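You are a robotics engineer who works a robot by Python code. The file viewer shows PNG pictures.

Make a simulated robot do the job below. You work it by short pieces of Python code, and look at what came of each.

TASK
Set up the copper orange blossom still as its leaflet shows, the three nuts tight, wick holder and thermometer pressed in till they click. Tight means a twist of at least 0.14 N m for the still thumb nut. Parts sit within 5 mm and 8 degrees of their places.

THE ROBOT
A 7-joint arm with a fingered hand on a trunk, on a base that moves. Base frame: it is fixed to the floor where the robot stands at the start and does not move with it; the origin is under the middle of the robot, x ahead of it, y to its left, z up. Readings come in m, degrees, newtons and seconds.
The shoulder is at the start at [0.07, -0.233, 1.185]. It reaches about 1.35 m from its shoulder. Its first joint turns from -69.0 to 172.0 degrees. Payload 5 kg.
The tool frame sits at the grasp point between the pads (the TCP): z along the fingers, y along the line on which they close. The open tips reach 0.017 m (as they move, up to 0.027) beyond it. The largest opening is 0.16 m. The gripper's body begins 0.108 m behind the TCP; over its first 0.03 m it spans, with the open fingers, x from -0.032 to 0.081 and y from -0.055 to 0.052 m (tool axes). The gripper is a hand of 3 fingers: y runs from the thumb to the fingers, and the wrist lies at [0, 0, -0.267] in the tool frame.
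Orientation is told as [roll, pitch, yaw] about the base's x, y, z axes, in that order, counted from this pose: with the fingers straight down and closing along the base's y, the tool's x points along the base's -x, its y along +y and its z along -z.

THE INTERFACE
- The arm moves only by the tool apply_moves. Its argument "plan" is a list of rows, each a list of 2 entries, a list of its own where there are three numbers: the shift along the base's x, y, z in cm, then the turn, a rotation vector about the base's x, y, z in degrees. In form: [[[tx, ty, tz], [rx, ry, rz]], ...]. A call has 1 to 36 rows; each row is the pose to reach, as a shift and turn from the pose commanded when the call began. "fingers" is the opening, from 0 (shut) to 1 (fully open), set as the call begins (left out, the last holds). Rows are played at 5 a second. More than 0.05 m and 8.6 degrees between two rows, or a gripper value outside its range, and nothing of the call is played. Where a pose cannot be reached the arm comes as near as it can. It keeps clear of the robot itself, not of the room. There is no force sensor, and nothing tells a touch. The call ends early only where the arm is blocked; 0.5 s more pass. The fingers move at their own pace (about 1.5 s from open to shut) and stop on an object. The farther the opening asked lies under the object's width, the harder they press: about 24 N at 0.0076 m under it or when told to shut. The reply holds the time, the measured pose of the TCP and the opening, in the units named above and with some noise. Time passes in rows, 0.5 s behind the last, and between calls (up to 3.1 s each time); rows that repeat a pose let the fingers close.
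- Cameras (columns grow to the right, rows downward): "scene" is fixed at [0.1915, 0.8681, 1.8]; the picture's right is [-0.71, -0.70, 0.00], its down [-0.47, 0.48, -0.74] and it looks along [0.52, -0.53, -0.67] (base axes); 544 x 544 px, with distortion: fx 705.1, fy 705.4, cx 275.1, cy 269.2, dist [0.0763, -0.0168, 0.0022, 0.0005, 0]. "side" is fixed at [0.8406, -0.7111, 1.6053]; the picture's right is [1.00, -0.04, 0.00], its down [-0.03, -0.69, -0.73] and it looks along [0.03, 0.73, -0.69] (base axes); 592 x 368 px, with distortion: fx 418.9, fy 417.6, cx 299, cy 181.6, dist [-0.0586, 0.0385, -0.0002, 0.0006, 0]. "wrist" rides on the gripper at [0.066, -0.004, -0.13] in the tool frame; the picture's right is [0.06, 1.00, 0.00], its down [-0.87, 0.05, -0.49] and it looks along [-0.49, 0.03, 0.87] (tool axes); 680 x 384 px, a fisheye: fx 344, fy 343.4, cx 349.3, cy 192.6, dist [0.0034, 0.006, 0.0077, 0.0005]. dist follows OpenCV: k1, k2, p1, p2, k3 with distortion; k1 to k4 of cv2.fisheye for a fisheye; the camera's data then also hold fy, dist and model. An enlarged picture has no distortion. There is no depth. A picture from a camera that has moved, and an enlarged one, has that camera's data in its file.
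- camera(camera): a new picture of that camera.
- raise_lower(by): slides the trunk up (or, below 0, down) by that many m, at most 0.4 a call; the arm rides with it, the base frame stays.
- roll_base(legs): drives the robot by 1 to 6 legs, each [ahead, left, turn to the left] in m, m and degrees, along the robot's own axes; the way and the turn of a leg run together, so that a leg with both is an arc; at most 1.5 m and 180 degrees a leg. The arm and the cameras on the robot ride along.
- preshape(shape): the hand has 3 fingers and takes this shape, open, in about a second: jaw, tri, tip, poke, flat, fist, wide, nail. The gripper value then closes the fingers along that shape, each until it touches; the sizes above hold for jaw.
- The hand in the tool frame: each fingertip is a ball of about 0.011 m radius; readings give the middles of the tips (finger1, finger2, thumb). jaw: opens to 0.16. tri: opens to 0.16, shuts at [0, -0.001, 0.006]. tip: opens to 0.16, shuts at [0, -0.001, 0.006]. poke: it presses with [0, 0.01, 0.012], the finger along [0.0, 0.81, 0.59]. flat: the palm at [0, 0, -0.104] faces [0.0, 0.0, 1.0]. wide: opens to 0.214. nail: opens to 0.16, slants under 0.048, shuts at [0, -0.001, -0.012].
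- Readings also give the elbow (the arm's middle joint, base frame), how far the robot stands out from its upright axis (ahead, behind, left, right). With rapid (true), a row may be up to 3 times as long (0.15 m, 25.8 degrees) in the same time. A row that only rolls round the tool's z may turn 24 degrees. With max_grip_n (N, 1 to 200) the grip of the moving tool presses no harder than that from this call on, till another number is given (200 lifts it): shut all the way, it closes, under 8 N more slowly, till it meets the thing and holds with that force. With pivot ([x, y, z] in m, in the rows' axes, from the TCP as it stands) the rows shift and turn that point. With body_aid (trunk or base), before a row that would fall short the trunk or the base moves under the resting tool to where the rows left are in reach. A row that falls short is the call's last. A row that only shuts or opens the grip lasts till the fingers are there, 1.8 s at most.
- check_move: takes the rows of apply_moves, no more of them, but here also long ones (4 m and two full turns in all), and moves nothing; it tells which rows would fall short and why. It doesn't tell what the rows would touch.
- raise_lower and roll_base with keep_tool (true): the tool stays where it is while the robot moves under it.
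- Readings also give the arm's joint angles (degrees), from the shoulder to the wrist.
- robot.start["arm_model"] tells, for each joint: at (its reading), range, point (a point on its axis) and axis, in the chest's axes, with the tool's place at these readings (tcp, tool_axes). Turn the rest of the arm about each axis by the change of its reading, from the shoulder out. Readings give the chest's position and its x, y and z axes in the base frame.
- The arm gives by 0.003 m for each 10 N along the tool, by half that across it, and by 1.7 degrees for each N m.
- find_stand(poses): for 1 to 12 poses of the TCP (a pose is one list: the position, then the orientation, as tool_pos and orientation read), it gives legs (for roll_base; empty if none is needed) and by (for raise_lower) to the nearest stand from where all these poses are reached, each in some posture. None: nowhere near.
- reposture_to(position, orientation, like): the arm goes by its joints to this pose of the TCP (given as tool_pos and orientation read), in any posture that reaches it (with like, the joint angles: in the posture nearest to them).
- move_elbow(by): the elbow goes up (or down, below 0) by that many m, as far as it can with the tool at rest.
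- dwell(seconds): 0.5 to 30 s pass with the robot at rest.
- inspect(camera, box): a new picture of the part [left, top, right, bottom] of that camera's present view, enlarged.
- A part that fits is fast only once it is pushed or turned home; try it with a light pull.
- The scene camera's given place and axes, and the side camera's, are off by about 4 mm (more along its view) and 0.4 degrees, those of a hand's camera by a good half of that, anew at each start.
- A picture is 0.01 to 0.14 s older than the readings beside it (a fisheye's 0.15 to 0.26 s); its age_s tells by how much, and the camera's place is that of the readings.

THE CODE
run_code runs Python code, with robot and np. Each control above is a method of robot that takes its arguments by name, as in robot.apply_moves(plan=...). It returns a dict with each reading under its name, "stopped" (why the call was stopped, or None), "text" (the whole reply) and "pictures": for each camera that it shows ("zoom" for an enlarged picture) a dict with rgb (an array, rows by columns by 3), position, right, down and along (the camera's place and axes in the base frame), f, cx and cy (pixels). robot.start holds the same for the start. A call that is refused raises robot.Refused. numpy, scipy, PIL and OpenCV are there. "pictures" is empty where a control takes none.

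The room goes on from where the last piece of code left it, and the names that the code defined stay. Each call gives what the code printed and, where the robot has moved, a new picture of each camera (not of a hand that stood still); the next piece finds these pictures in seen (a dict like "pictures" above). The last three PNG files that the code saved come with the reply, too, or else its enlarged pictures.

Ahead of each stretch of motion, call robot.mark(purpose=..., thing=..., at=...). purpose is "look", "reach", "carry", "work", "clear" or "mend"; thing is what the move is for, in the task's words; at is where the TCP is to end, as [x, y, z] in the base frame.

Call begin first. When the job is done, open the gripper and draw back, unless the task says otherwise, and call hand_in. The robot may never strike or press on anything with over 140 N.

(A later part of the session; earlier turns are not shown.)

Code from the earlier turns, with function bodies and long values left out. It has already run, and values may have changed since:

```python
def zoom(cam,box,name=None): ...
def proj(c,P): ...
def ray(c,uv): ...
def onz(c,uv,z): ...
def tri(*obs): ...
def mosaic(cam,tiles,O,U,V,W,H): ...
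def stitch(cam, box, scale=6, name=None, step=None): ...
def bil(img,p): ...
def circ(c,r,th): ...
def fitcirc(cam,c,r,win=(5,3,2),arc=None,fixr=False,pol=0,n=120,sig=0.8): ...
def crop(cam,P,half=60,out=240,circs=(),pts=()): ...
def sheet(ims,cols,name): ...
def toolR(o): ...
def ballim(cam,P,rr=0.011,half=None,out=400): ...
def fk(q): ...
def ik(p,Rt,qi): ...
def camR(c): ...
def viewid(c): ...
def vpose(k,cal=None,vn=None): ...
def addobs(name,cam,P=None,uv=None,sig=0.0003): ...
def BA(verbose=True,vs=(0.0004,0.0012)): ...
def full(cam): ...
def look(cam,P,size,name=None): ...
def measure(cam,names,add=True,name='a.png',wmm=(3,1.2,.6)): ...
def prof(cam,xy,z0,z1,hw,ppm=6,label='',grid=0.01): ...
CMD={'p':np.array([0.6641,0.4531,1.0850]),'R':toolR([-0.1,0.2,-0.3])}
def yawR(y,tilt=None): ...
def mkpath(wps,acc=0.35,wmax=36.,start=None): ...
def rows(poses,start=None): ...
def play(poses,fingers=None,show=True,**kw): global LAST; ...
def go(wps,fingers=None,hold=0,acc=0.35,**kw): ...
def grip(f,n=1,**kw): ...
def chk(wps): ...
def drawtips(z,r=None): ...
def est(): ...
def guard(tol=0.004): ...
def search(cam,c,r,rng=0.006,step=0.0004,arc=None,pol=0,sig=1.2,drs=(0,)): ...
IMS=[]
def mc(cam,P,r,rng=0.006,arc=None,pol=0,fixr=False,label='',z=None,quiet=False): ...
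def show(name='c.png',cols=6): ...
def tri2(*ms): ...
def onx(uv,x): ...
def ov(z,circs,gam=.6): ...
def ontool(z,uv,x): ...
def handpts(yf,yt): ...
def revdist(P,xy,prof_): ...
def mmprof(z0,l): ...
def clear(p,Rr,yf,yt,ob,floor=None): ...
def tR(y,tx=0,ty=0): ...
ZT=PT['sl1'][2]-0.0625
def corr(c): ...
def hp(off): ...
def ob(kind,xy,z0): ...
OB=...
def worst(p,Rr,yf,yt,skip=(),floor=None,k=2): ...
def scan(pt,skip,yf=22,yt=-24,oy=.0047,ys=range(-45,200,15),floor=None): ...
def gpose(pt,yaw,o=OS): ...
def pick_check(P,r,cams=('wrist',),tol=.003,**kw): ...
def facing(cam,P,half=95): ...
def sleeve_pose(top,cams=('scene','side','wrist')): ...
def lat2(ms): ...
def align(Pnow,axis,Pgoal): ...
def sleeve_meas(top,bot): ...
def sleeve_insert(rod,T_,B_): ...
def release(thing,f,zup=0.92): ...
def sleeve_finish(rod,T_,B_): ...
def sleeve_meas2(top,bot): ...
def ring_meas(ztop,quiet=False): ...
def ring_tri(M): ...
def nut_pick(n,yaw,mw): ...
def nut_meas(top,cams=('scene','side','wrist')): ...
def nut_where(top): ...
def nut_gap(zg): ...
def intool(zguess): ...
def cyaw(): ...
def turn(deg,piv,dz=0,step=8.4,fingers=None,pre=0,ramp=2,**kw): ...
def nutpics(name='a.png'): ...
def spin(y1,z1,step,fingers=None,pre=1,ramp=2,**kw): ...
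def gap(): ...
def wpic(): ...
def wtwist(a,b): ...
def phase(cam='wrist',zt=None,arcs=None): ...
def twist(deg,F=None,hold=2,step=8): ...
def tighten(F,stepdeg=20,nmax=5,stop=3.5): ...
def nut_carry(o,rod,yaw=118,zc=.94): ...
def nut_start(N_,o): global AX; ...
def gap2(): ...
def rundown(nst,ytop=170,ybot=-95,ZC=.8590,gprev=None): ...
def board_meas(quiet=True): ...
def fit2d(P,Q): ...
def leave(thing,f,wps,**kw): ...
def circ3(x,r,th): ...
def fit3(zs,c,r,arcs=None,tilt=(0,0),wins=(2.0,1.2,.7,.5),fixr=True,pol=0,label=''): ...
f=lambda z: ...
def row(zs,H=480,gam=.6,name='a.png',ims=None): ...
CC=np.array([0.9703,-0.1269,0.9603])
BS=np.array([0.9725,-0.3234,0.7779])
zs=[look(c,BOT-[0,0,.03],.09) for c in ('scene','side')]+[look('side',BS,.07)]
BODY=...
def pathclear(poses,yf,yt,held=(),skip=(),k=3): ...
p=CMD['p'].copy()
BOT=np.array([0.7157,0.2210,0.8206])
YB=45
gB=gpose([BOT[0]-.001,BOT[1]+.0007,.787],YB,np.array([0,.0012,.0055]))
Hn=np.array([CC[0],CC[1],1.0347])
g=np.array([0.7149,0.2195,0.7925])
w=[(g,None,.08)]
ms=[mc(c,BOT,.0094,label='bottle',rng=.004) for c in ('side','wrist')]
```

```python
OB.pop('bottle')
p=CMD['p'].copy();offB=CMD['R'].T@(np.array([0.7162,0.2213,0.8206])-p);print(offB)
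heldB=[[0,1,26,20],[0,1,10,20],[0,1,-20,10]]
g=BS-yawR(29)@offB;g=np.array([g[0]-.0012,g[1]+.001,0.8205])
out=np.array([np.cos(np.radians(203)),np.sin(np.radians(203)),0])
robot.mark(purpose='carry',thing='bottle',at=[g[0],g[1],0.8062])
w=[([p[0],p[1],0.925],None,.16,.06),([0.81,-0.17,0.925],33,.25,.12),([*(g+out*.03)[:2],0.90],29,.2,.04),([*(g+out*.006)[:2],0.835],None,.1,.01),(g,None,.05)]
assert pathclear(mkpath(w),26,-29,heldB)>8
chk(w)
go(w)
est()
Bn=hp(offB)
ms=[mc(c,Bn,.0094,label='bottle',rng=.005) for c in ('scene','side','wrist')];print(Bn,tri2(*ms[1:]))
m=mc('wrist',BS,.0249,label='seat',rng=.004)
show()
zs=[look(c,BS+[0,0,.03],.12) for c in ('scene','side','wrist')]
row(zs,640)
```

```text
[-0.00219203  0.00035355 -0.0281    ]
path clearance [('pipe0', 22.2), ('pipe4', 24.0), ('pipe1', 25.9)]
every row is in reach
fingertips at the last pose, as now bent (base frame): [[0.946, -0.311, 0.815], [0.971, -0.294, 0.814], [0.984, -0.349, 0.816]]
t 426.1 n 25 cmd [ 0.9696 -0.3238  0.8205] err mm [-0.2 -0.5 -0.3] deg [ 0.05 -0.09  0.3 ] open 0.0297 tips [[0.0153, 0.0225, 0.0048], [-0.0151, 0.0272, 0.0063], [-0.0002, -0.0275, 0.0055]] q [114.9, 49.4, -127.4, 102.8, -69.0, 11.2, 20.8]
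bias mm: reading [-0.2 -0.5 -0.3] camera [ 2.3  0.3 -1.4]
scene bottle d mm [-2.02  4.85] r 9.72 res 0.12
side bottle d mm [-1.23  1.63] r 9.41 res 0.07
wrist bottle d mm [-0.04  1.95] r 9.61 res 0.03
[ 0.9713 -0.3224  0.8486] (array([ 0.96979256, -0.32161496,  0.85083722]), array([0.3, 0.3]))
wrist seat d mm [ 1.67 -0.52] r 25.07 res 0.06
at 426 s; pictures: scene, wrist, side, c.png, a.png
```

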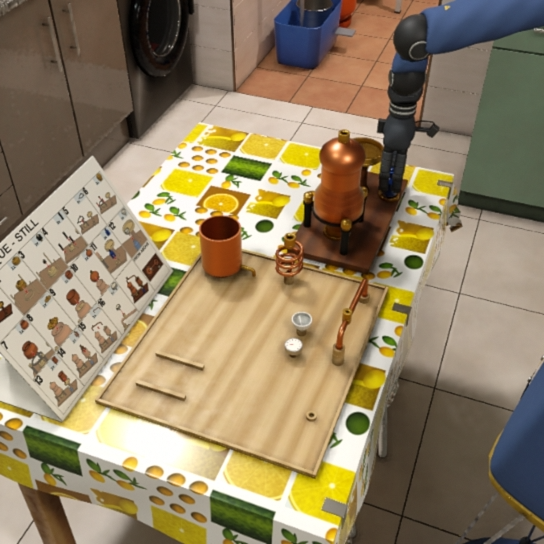

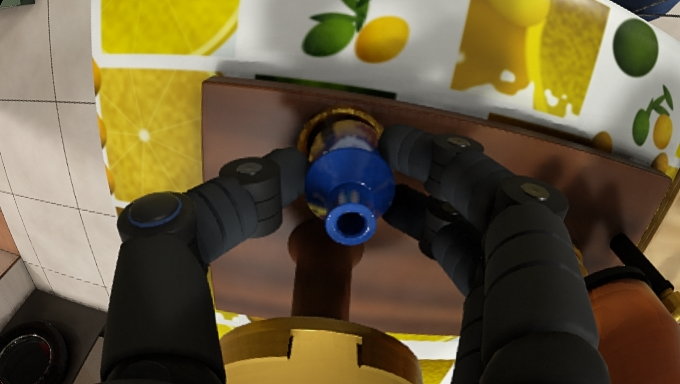

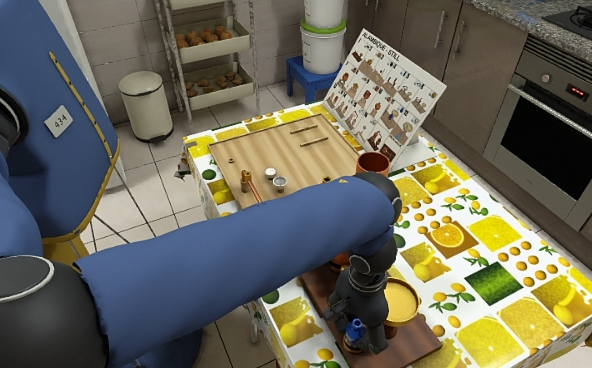

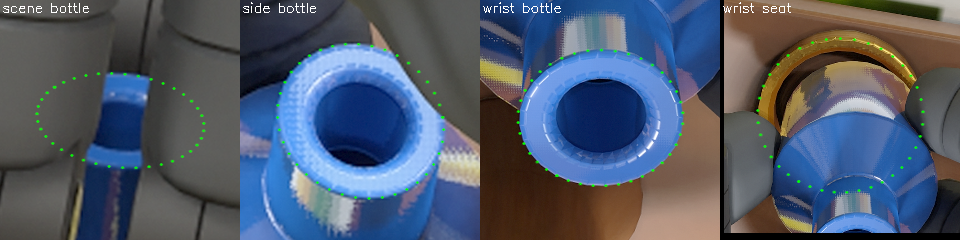

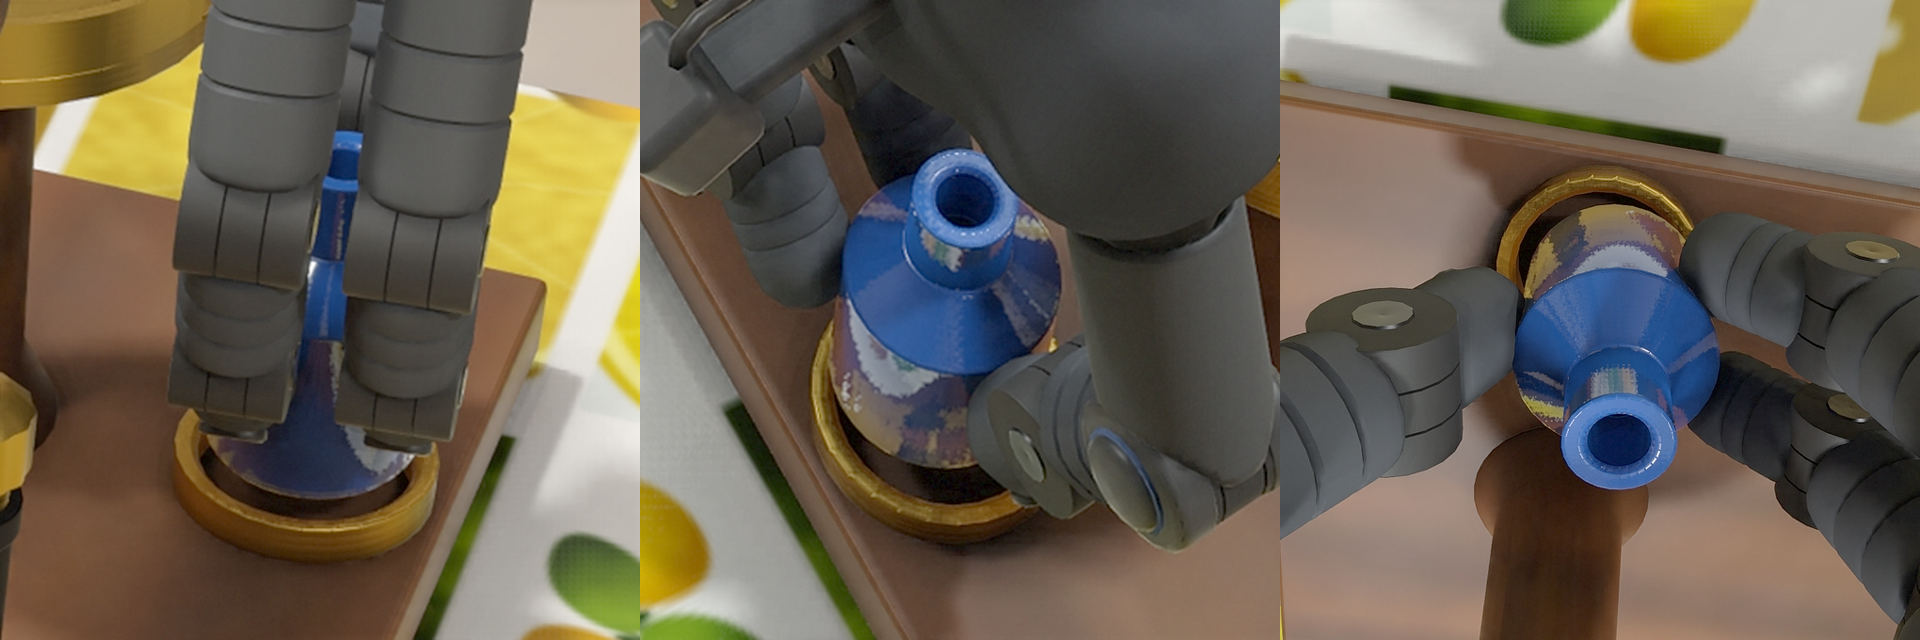

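```python
b0=np.array([0.970,-0.3222,0.7842])
ms=[mc('scene',b0,.02,label='bottom',rng=.003,arc=facing('scene',b0,60),fixr=True),mc('side',b0,.02,label='bottom',rng=.003,arc=[(180,275)],fixr=True)]
print(tri2(*ms),lat2(ms))
m=mc('wrist',b0,.02,label='bottom',rng=.004,arc=[(209-50,209+50)],fixr=True);print('wrist bottom - seat',m[1][:2]-(BS[:2]+[.00167,-.00052]))
s0=np.array([0.970,-0.3218,0.7842+.0385])
m=mc('side',s0,.02,label='shoulder',rng=.003,arc=[(150,290)]);print(m[1])
m=mc('wrist',s0,.02,label='shoulder',rng=.004);print(m[1]-[.00167,-.00052,0])
t0=np.array([0.970,-0.3212,0.8486])
ms=[mc('scene',t0,.0094,label='top',rng=.003,fixr=True),mc('side',t0,.0094,label='top',rng=.003,arc=[(110,330)])];print(tri2(*ms))
show()
```

```text
scene bottom d mm [0.16 1.75] r 20.0 res 0.12
side bottom d mm [0.54 1.6 ] r 20.0 res 0.02
(array([ 0.97042351, -0.32060495,  0.78406619]), array([0.15, 0.15])) [ 0.97044552 -0.32088596]
wrist bottom d mm [1.7  1.13] r 20.0 res 0.03
wrist bottom - seat [-0.00246722  0.00284639]
side shoulder d mm [-0.02  0.4 ] r 19.76 res 0.04
[ 0.96998186 -0.32139721  0.8227    ]
wrist shoulder d mm [1.21 0.88] r 20.05 res 0.06
[ 0.96954337 -0.32039825  0.8227    ]
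scene top d mm [-1.4   3.65] r 9.4 res 0.14
side top d mm [0.01 0.43] r 9.38 res 0.09
(array([ 0.97023563, -0.3198588 ,  0.84674807]), array([0.1, 0.1]))
at 426 s; pictures: c.png
```

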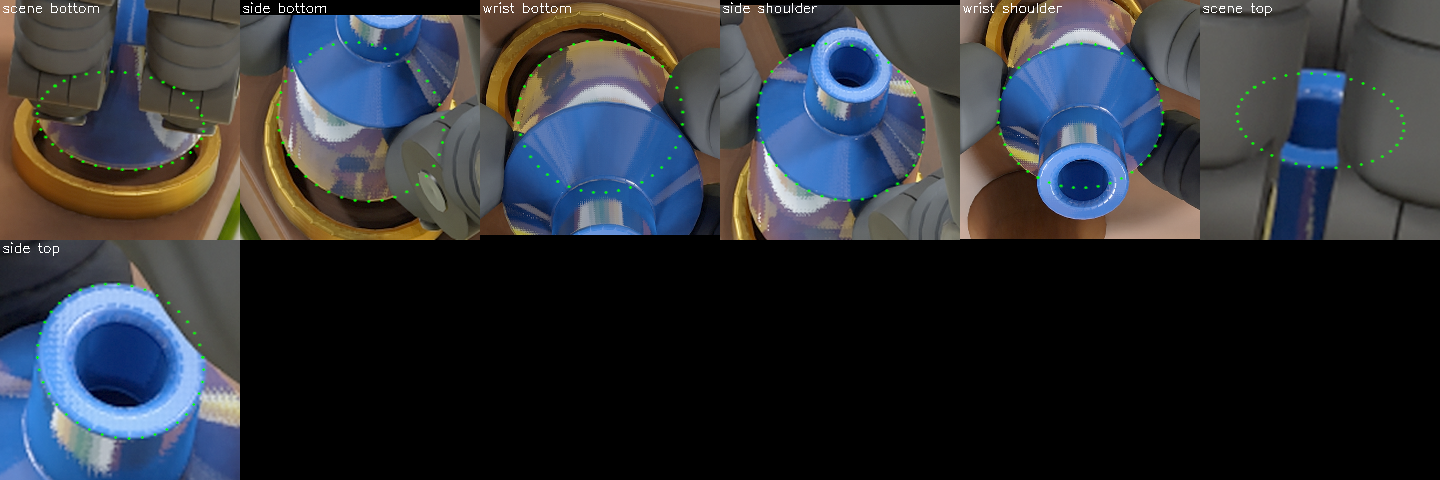

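```python
p=CMD['p'].copy()+[.0021,-.0028,0]
robot.mark(purpose='carry',thing='bottle',at=[p[0],p[1],0.8057])
go([([p[0],p[1],0.8185],None,.02,.001),([p[0],p[1],0.8057],None,.022)])
est()
t0=np.array([BS[0],BS[1],0.8343])
ms=[mc('scene',t0,.0094,label='top',rng=.003,fixr=True),mc('side',t0,.0094,label='top',rng=.003,arc=[(110,330)])];print(tri2(*ms))
m=mc('wrist',t0,.0094,label='top',rng=.004)
show()
zs=[look(c,BS+[0,0,.02],.11) for c in ('scene','side','wrist')]
row(zs,640)
```

```text
t 427.3 n 5 cmd [ 0.9717 -0.3266  0.8057] err mm [ 1.2 -0.1  1.5] deg [ 0.05 -0.09  0.3 ] open 0.0298 tips [[0.0153, 0.0225, 0.0048], [-0.0151, 0.0272, 0.0063], [-0.0002, -0.0275, 0.0055]] q [113.6, 49.3, -127.5, 102.0, -68.3, 10.6, 20.2]
bias mm: reading [ 1.2 -0.1  1.5] camera [ 2.4 -1.1 -0.8]
scene top d mm [1.23 0.53] r 9.4 res 0.17
side top d mm [0.66 0.83] r 9.38 res 0.08
(array([ 0.97331246, -0.32257891,  0.83452475]), array([0.21, 0.21]))
wrist top d mm [0.69 0.07] r 9.54 res 0.03
at 427 s; pictures: scene, wrist, side, c.png, a.png
```

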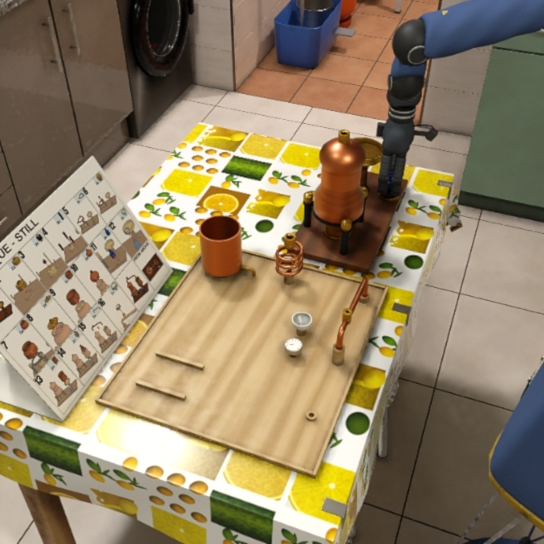

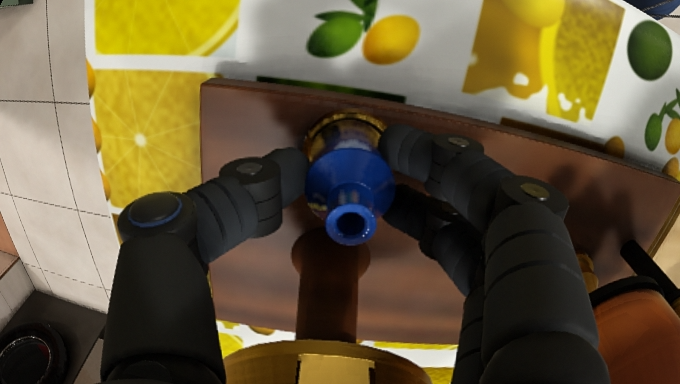

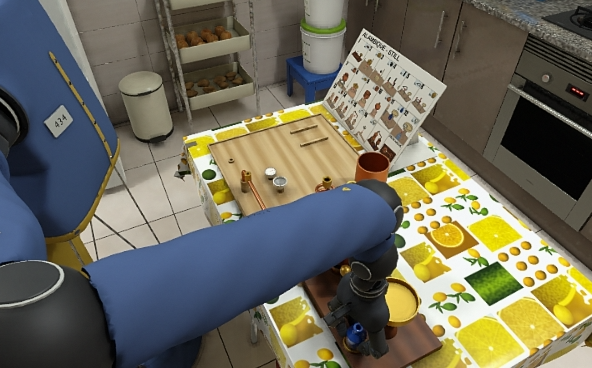

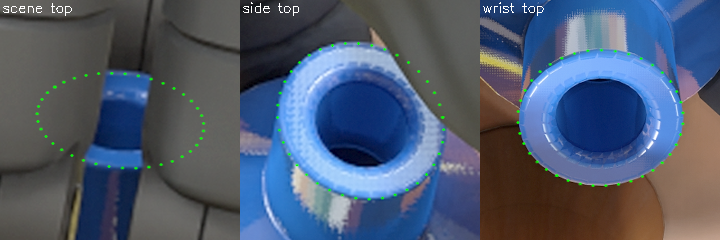

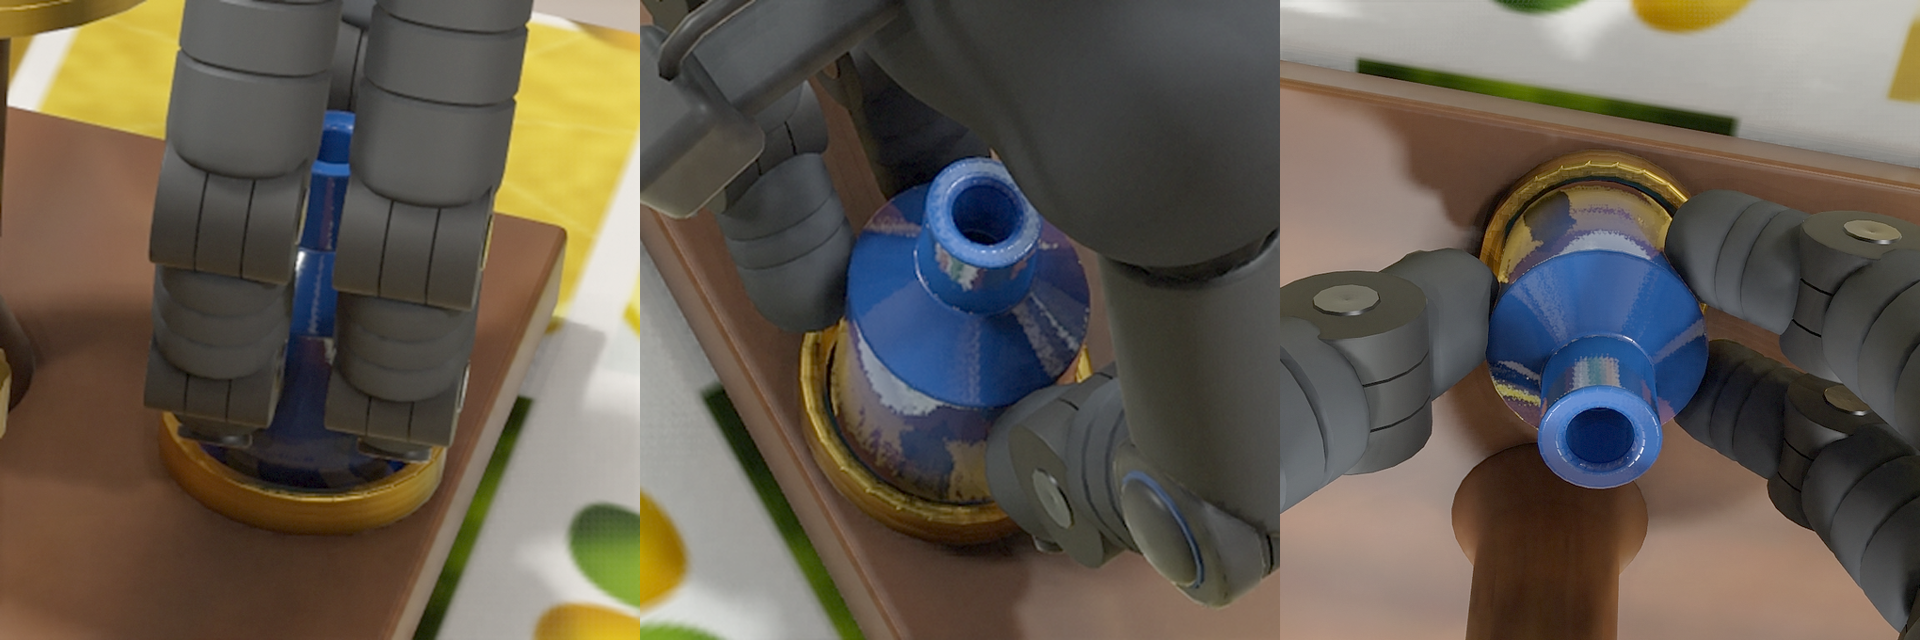

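```python
FUN=np.array([0.8238,0.1453,0.7948])
ms=[mc(c,FUN,.0202,label='funnel',rng=.003) for c in ('scene','side')];print(tri2(*ms),lat2(ms));IMS.clear()
zs=[look(c,FUN-[0,0,.016],.07) for c in ('scene','side')]
ims=[prof(z,FUN[:2],0.745,0.815,.035,ppm=12,grid=.005) for z in zs]
sheet(ims,2,'a.png')
z=look('scene',[1.115,0.30,0.88],.12,'b.png')
scan([FUN[0],FUN[1],.791],('funnel',),yf=37,yt=-39,oy=.001,ys=range(-30,100,10),floor=ZT)
```

```text
scene funnel d mm [-0.25  0.43] r 19.97 res 0.02
side funnel d mm [-0.09  0.07] r 20.0 res 0.02
(array([0.82369209, 0.14558435, 0.79459455]), array([0.01, 0.01])) [0.82370228 0.14555839]
-30 [('thermo', 9.7), ('pipe8', 17.9)]
-20 [('thermo', 3.8), ('floor', 20.2)]
-10 [('thermo', -0.8), ('floor', 20.2)]
0 [('thermo', -3.3), ('floor', 20.2)]
10 [('thermo', -3.4), ('floor', 20.2)]
20 [('thermo', -1.1), ('floor', 20.2)]
30 [('thermo', 1.4), ('floor', 20.2)]
40 [('thermo', -2.3), ('floor', 20.2)]
50 [('thermo', -3.6), ('floor', 20.2)]
60 [('thermo', -2.6), ('floor', 20.2)]
70 [('thermo', 0.8), ('pipe1', 15.4)]
80 [('thermo', 6.1), ('pipe2', 10.9)]
90 [('pipe4', 5.2), ('pipe3', 8.5)]
at 427 s; pictures: a.png, b.png
```

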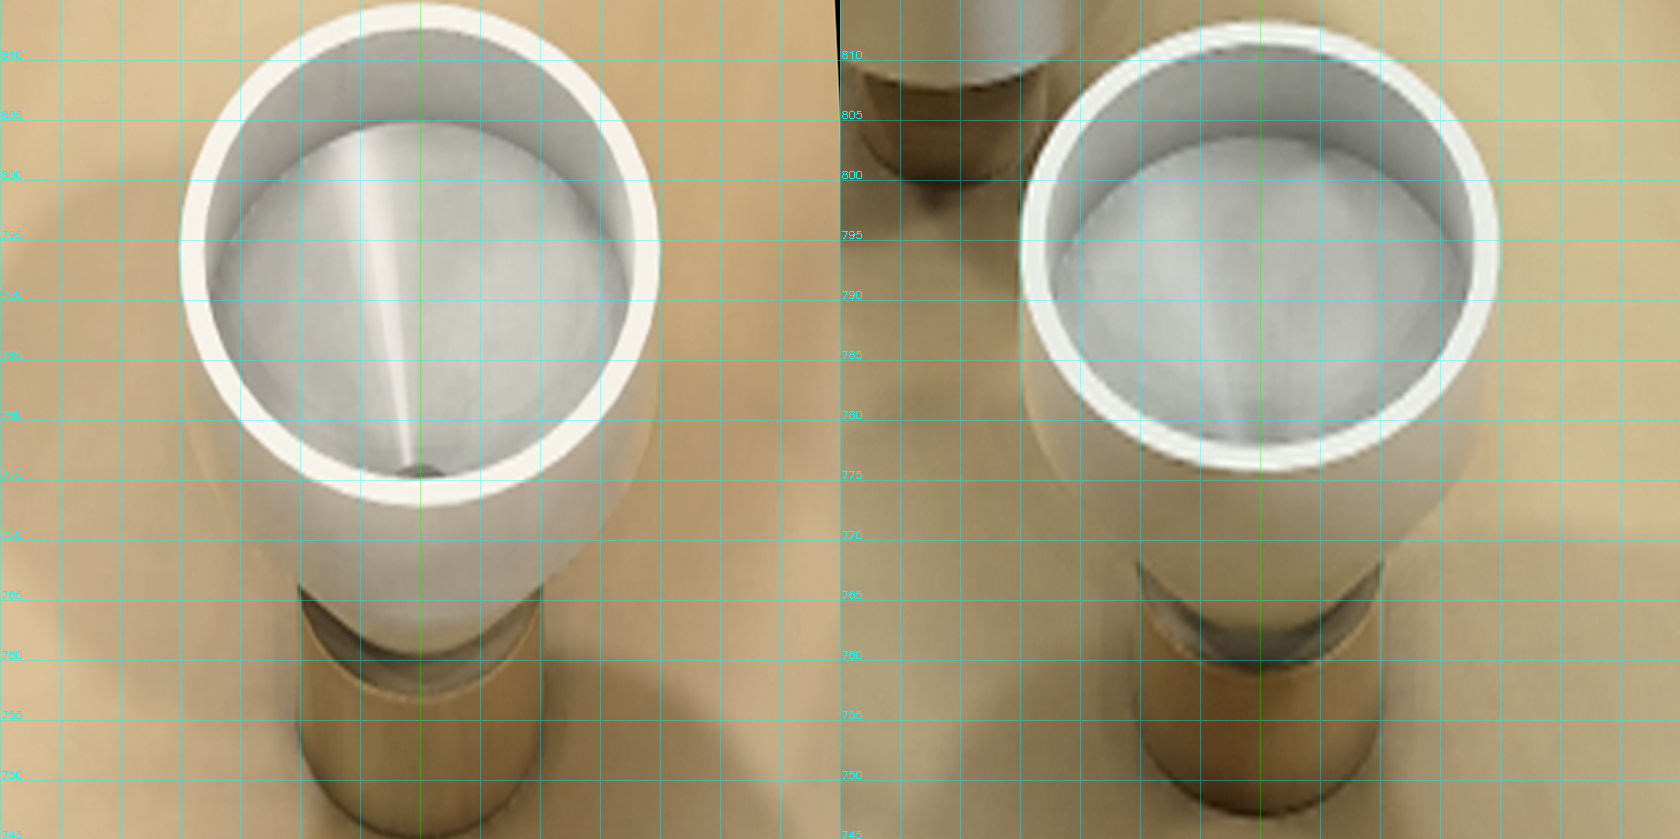

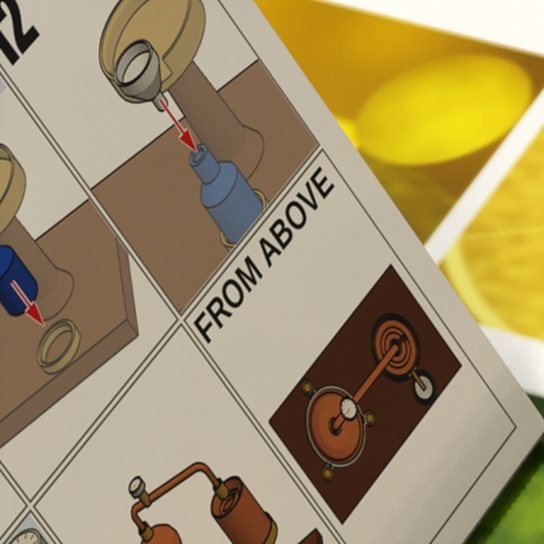

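```python
OB['bottle']=(BS[:2].copy(),[(0,.77),(.025,.7701),(.025,.778),(.02,.7781),(.02,.8085),(.0094,.8195),(.0094,.8345),(0,.83451)])
FUN=np.array([0.8237,0.1456,0.7946]);YF=-32
p=CMD['p'].copy()
gF=gpose([FUN[0]-.001,FUN[1]+.001,.7905],YF,np.array([0,.001,.0055]))
w=[([p[0],p[1],0.84],None,.1,.015),([*(p+out*.04)[:2],0.90],None,.18,.04),([0.81,-0.17,0.915],10,.25,.1),([gF[0],gF[1],0.90],YF,.25,.04),([gF[0],gF[1],0.825],None,.14)]
assert pathclear(mkpath(w),35,-37,k=5)>4
print(worst(gF,yawR(YF),35,-37,k=4))
chk(w)
release('bottle',.31,0.90)
robot.mark(purpose='reach',thing='funnel',at=gF.tolist())
go(w,max_grip_n=10)
est()
ms=[mc(c,FUN,.02,label='funnel',rng=.004) for c in ('scene','side','wrist')]
t0=np.array([BS[0],BS[1],0.8345])
ms=[mc(c,t0,.0094,label='top',rng=.003) for c in ('scene','side')];print(tri2(*ms),lat2(ms))
show()
```

```text
path clearance [('bottle', 4.3), ('funnel', 18.8), ('stand', 19.5), ('thermo', 24.2), ('pipe7', 29.5)]
[('funnel', 6.1), ('thermo', 9.1), ('pipe8', 15.9), ('pipe7', 17.2)]
every row is in reach
fingertips at the last pose, as now bent (base frame): [[0.823, 0.172, 0.819], [0.85, 0.16, 0.819], [0.809, 0.122, 0.82]]
t 428.5 n 1 cmd [ 0.9717 -0.3266  0.8057] err mm [ 0.4 -0.8 -1.2] deg [ 0.05 -0.09  0.3 ] open 0.0492 tips [[0.0148, 0.0353, 0.0059], [-0.0157, 0.0348, 0.0073], [0.0005, -0.0371, 0.0047]] q [113.6, 49.3, -127.5, 102.0, -68.2, 10.5, 20.3]
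t 433.0 n 20 cmd [0.8222 0.1458 0.825 ] err mm [ 0.2 -1.7  0.9] deg [0.05 0.08 0.1 ] open 0.0491 tips [[0.0148, 0.0353, 0.0059], [-0.0157, 0.0348, 0.0073], [0.0005, -0.0371, 0.0047]] q [107.5, 13.1, -110.5, 115.3, -68.2, 8.5, 132.5]
bias mm: reading [ 0.2 -1.7  0.9] camera [ 0.8 -1.5  0.3]
scene funnel d mm [-0.04 -0.02] r 19.97 res 0.02
side funnel d mm [ 0.03 -0.04] r 19.98 res 0.03
wrist funnel d mm [-0.42  1.24] r 19.93 res 0.02
scene top d mm [0.11 0.85] r 9.57 res 0.05
side top d mm [ 0.56 -0.41] r 9.47 res 0.06
(array([ 0.9731906 , -0.32343687,  0.83377646]), array([0., 0.])) [ 0.97319006 -0.3234295 ]
at 433 s; pictures: scene, wrist, side, c.png
```

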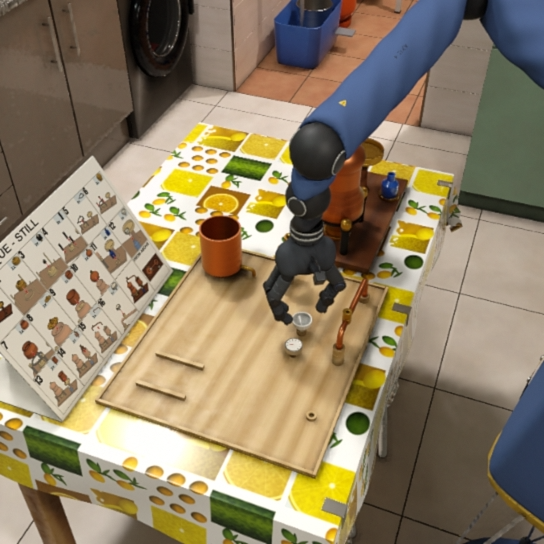

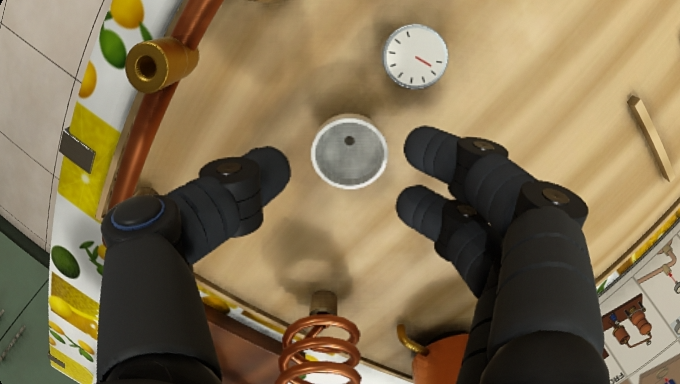

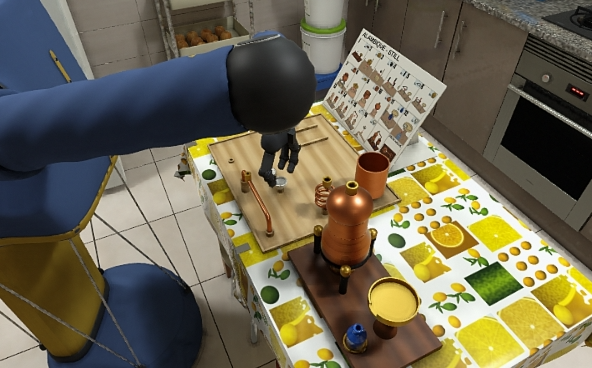

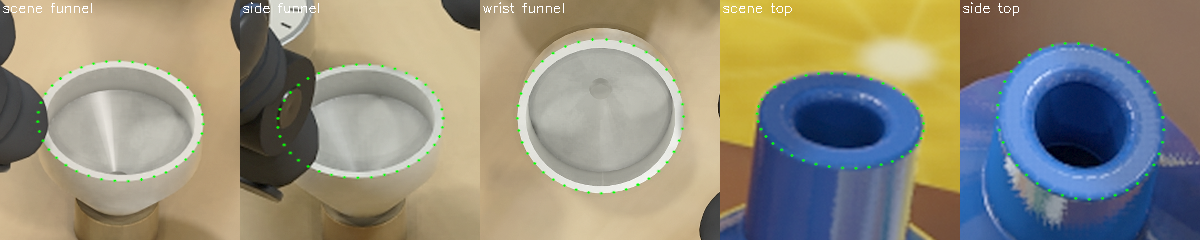

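```python
BT=np.array([0.9732,-0.3234,0.8338])
g=np.array([0.8226,0.1465,0.7955])
robot.mark(purpose='reach',thing='funnel',at=g.tolist())
go([(g,None,.07)])
guard()
pick_check(np.array([0.8230,0.1468,FUN[2]]),.02)
grip(0,max_grip_n=8)
est()
ms=[mc(c,FUN,.02,label='funnel',rng=.004) for c in ('scene','side','wrist')];print(tri2(*ms[:2]))
offF=CMD['R'].T@(ms[2][1]-CMD['p']);print(offF)
show()
```

```text
t 434.1 n 4 cmd [0.8226 0.1465 0.7955] err mm [ 1.1 -0.8  1.5] deg [0.05 0.08 0.1 ] open 0.0491 tips [[0.0148, 0.0353, 0.0059], [-0.0157, 0.0348, 0.0073], [0.0005, -0.0371, 0.0047]] q [105.2, 12.5, -111.6, 114.5, -67.6, 6.1, 132.0]
wrist check d mm [-0.4  -0.96] r 19.8 res 0.02
t 435.4 n 1 cmd [0.8226 0.1465 0.7955] err mm [ 1.2 -0.9  1.5] deg [0.05 0.08 0.1 ] open 0.0307 tips [[0.0144, 0.0246, 0.0066], [-0.0144, 0.0259, 0.0072], [0.0002, -0.0281, 0.0048]] q [105.2, 12.6, -111.6, 114.5, -67.6, 6.0, 132.0]
bias mm: reading [ 1.2 -0.9  1.5] camera [ 1.6 -1.6  0.9]
scene funnel d mm [0.06 2.19] r 19.59 res 0.07
side funnel d mm [0.16 0.27] r 20.28 res 0.04
wrist funnel d mm [-1.1   1.15] r 19.96 res 0.1
(array([0.82407521, 0.14707464, 0.7936377 ]), array([0.27, 0.27]))
[0.00013078 0.00021033 0.0009    ]
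at 435 s; pictures: scene, wrist, side, c.png
```

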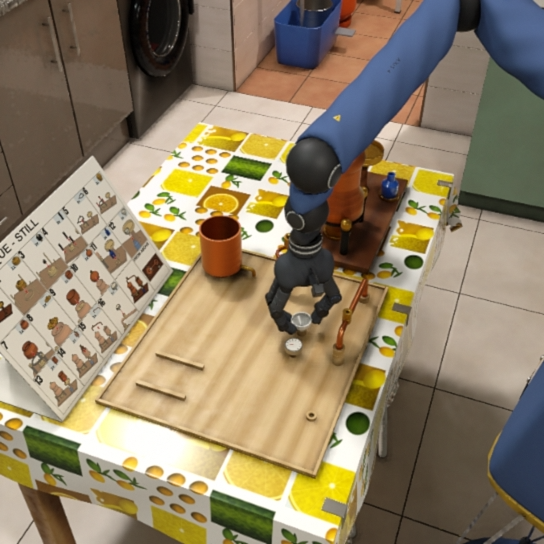

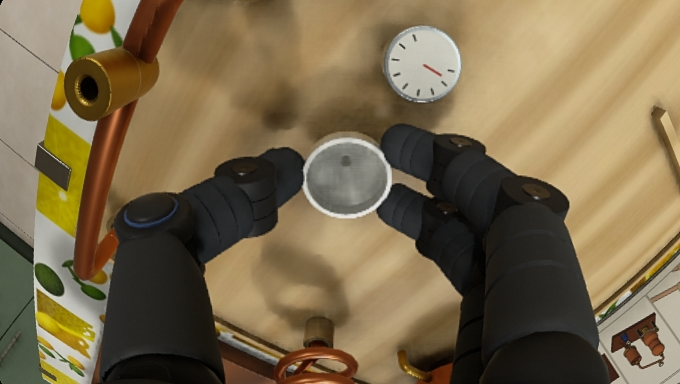

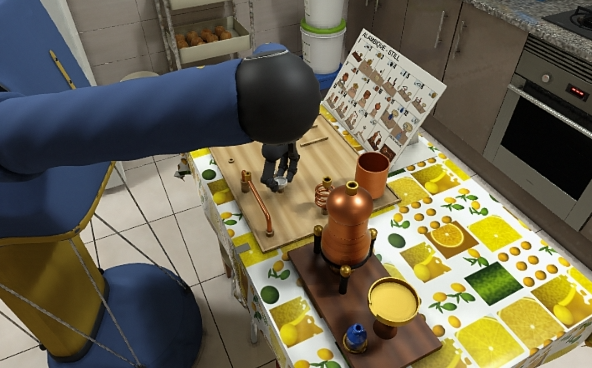

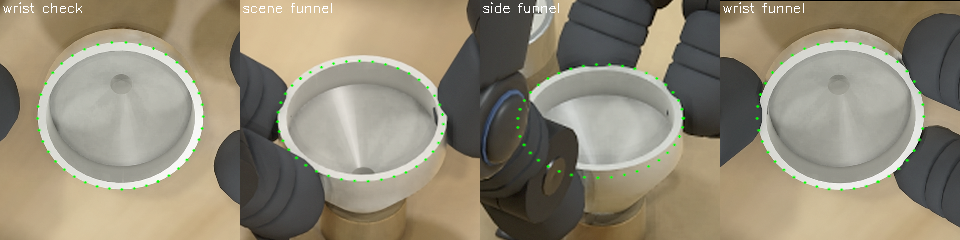

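```python
TH=np.array([0.7957,0.1986,0.7852])
zt=look('wrist',TH,.045,'b.png')
rgb=zt['rgb'].astype(int);red=(rgb[...,0]-rgb[...,1]>45)&(rgb[...,0]-rgb[...,2]>45)&(abs(rgb[...,1]-rgb[...,2])<25)
vv,uu=np.nonzero(red);pts=np.array([onz(zt,(u,v),TH[2]) for u,v in zip(uu[::3],vv[::3])]);pts=pts[np.linalg.norm(pts[:,:2]-TH[:2],axis=1)<.015]
d=np.linalg.svd(pts[:,:2]-pts[:,:2].mean(0))[2][0];d*=np.sign(d@(pts[:,:2].mean(0)-TH[:2]));NEEDLE0=np.degrees(np.arctan2(d[1],d[0]));print('needle',NEEDLE0,len(pts))
OB.pop('funnel')
p=CMD['p'].copy();heldF=[[0,0,6,20],[0,0,30,5],[0,0,36,4]]
g=BT-yawR(29)@offF;g=np.array([g[0]+.0005,g[1]-.0005,0.879])
robot.mark(purpose='carry',thing='funnel',at=[g[0],g[1],0.861])
w=[([p[0],p[1],0.82],None,.05,.001),([p[0],p[1],0.925],None,.15,.05),([0.82,-0.17,0.925],10,.25,.12),([*(g+out*.025)[:2],0.905],29,.2,.02),(g,None,.07)]
assert pathclear(mkpath(w),26,-29,heldF,k=4)>3
go(w)
est()
Fn=hp(offF)
ms=[mc(c,Fn,.02,label='funnel',rng=.005) for c in ('scene','side','wrist')];print(Fn,tri2(*ms[1:]))
show()
zs=[look(c,BT+[0,0,.02],.09) for c in ('scene','side','wrist')]
row(zs,640)
```

```text
needle 33.80645227640075 508
path clearance [('stand', 3.9), ('bottle', 4.5), ('thermo', 9.5), ('pipe8', 18.5)]
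t 440.4 n 23 cmd [ 0.9739 -0.324   0.879 ] err mm [ 1.  -0.6 -1.3] deg [ 0.18  0.1  -0.1 ] open 0.0307 tips [[0.0144, 0.0246, 0.0066], [-0.0155, 0.024, 0.0065], [0.0, -0.0276, 0.0057]] q [120.4, 48.4, -129.1, 102.5, -70.8, 15.7, 20.9]
bias mm: reading [ 1.  -0.6 -1.3] camera [ 2.  -0.9 -2. ]
scene funnel d mm [-4.76 -0.11] r 20.17 res 0.15
side funnel d mm [-0.69 -0.24] r 19.85 res 0.05
wrist funnel d mm [0.09 1.16] r 19.98 res 0.06
[ 0.9737 -0.3239  0.8781] (array([ 0.97368618, -0.32297099,  0.87706012]), array([0.69, 0.69]))
at 440 s; pictures: scene, wrist, side, b.png, c.png, a.png
```

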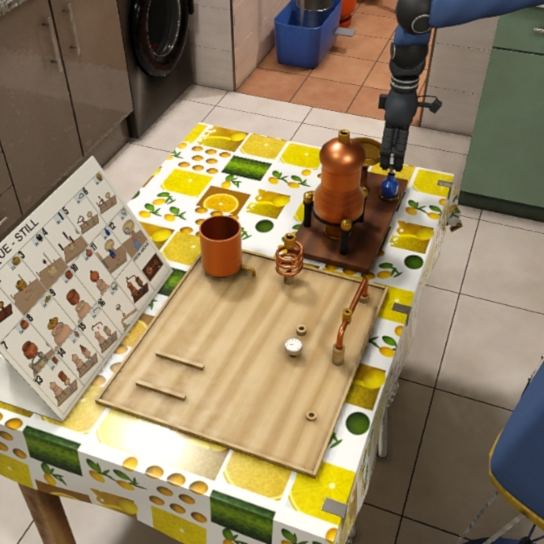

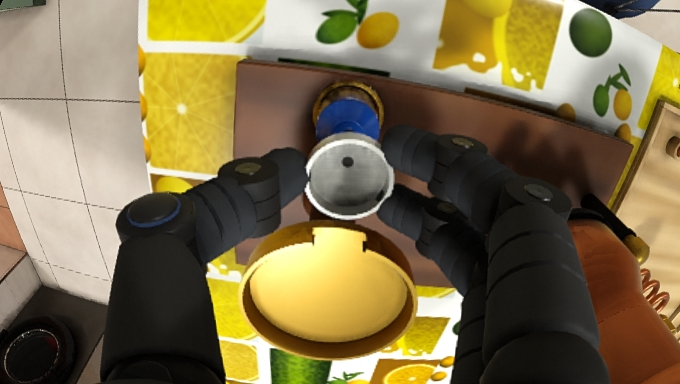

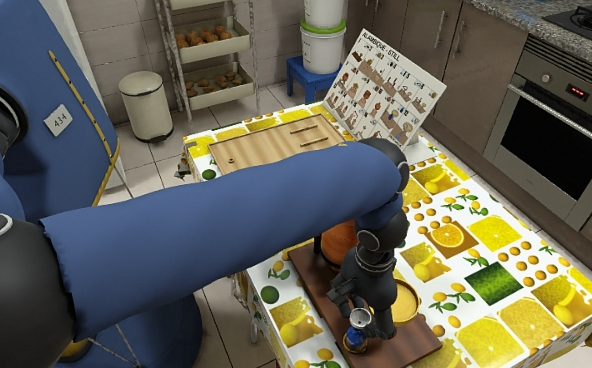

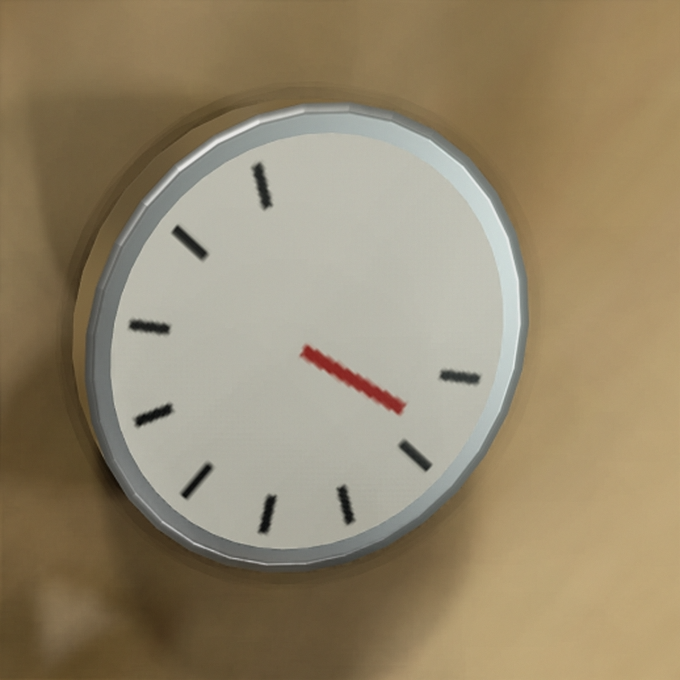

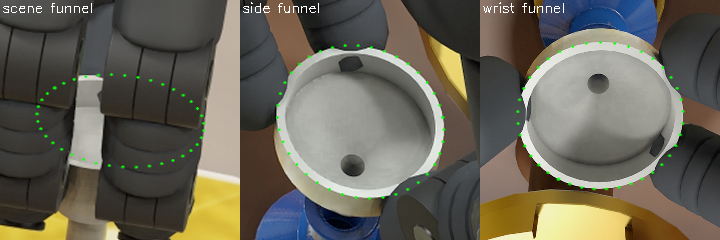

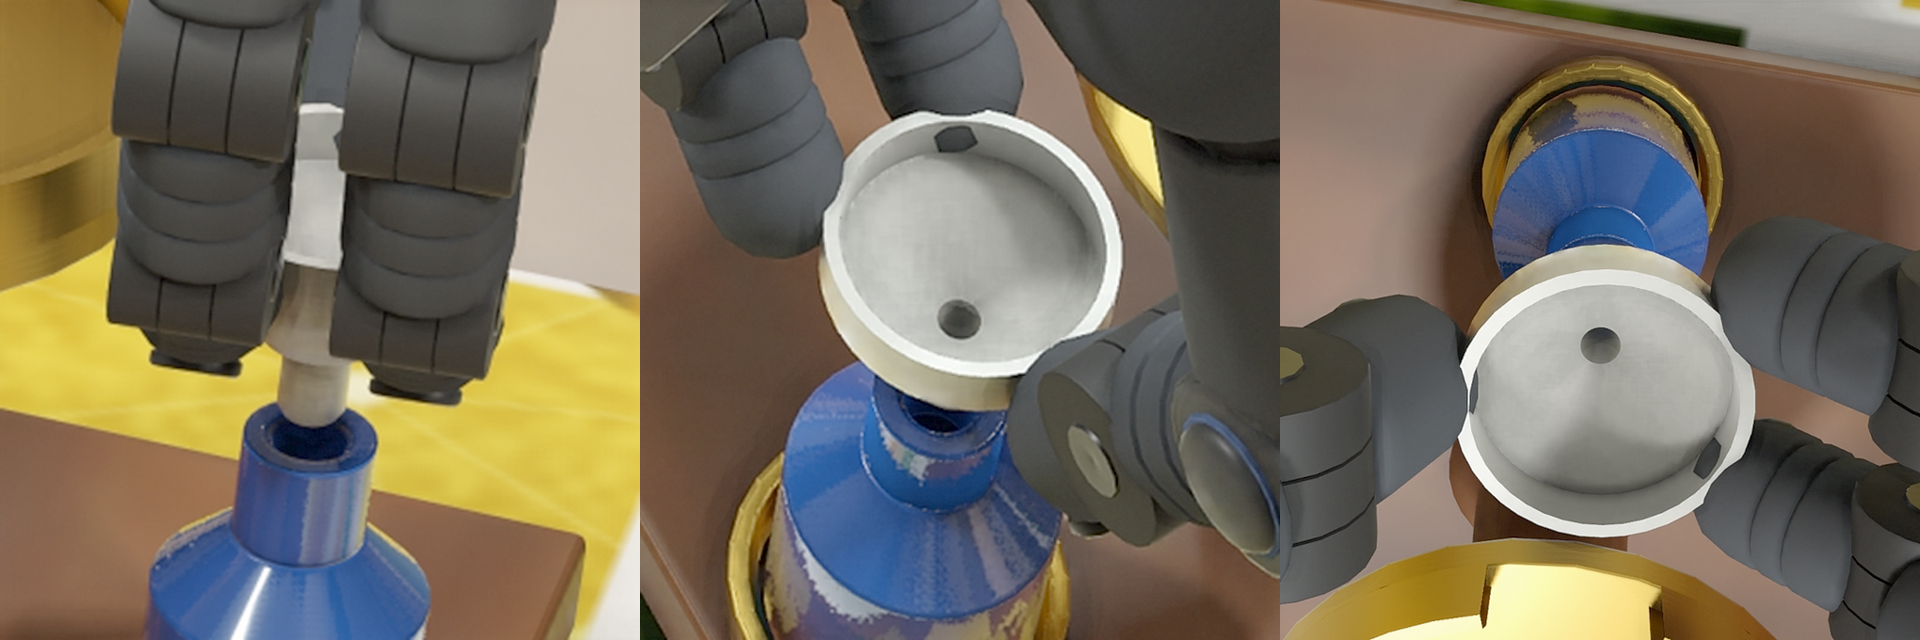

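```python
mb=mc('wrist',np.array([BT[0],BT[1],0.8085]),.02,label='shoulder',rng=.004,arc=[(209-70,209+70)],fixr=True);dW=mb[1]-np.array([BT[0],BT[1],0.8085]);print('wrist bias',dW)
zs=[look(c,Fn-[0,0,.005],.06) for c in ('side','wrist')]
zs[1]['position']=zs[1]['position']-dW
c_,n_,r_=fit3(zs,np.array([0.9732,-0.3235,0.877]),.018,wins=(1.2,.8,.5),label='rim in')
for h in (.024,.027):
    c2,n2,r2=fit3(zs,c_-n_*h,.0028,wins=(2,1.2,.8,.5),fixr=False,label='throat')
show(cols=4)
z=look('scene',BT+[0,0,.012],.04)
sheet([prof(z,BT[:2],0.822,0.858,.018,ppm=22,grid=.002)],1,'a.png')
```

```text
wrist shoulder d mm [0.86 0.51] r 20.0 res 0.04
wrist bias [0.00085899 0.00051369 0.        ]
rim in centre [ 0.9733 -0.323   0.8767] normal [-0.023 -0.     1.   ] tilt deg 1.3 r 18.0 res 0.083
throat centre [ 0.9738 -0.3233  0.8549] normal [-0.104 -0.012  0.995] tilt deg 6.0 r 2.95 res 0.09
throat centre [ 0.9737 -0.3233  0.8553] normal [-0.561 -0.454  0.692] tilt deg 46.2 r 2.95 res 0.067
at 440 s; pictures: c.png, a.png
```

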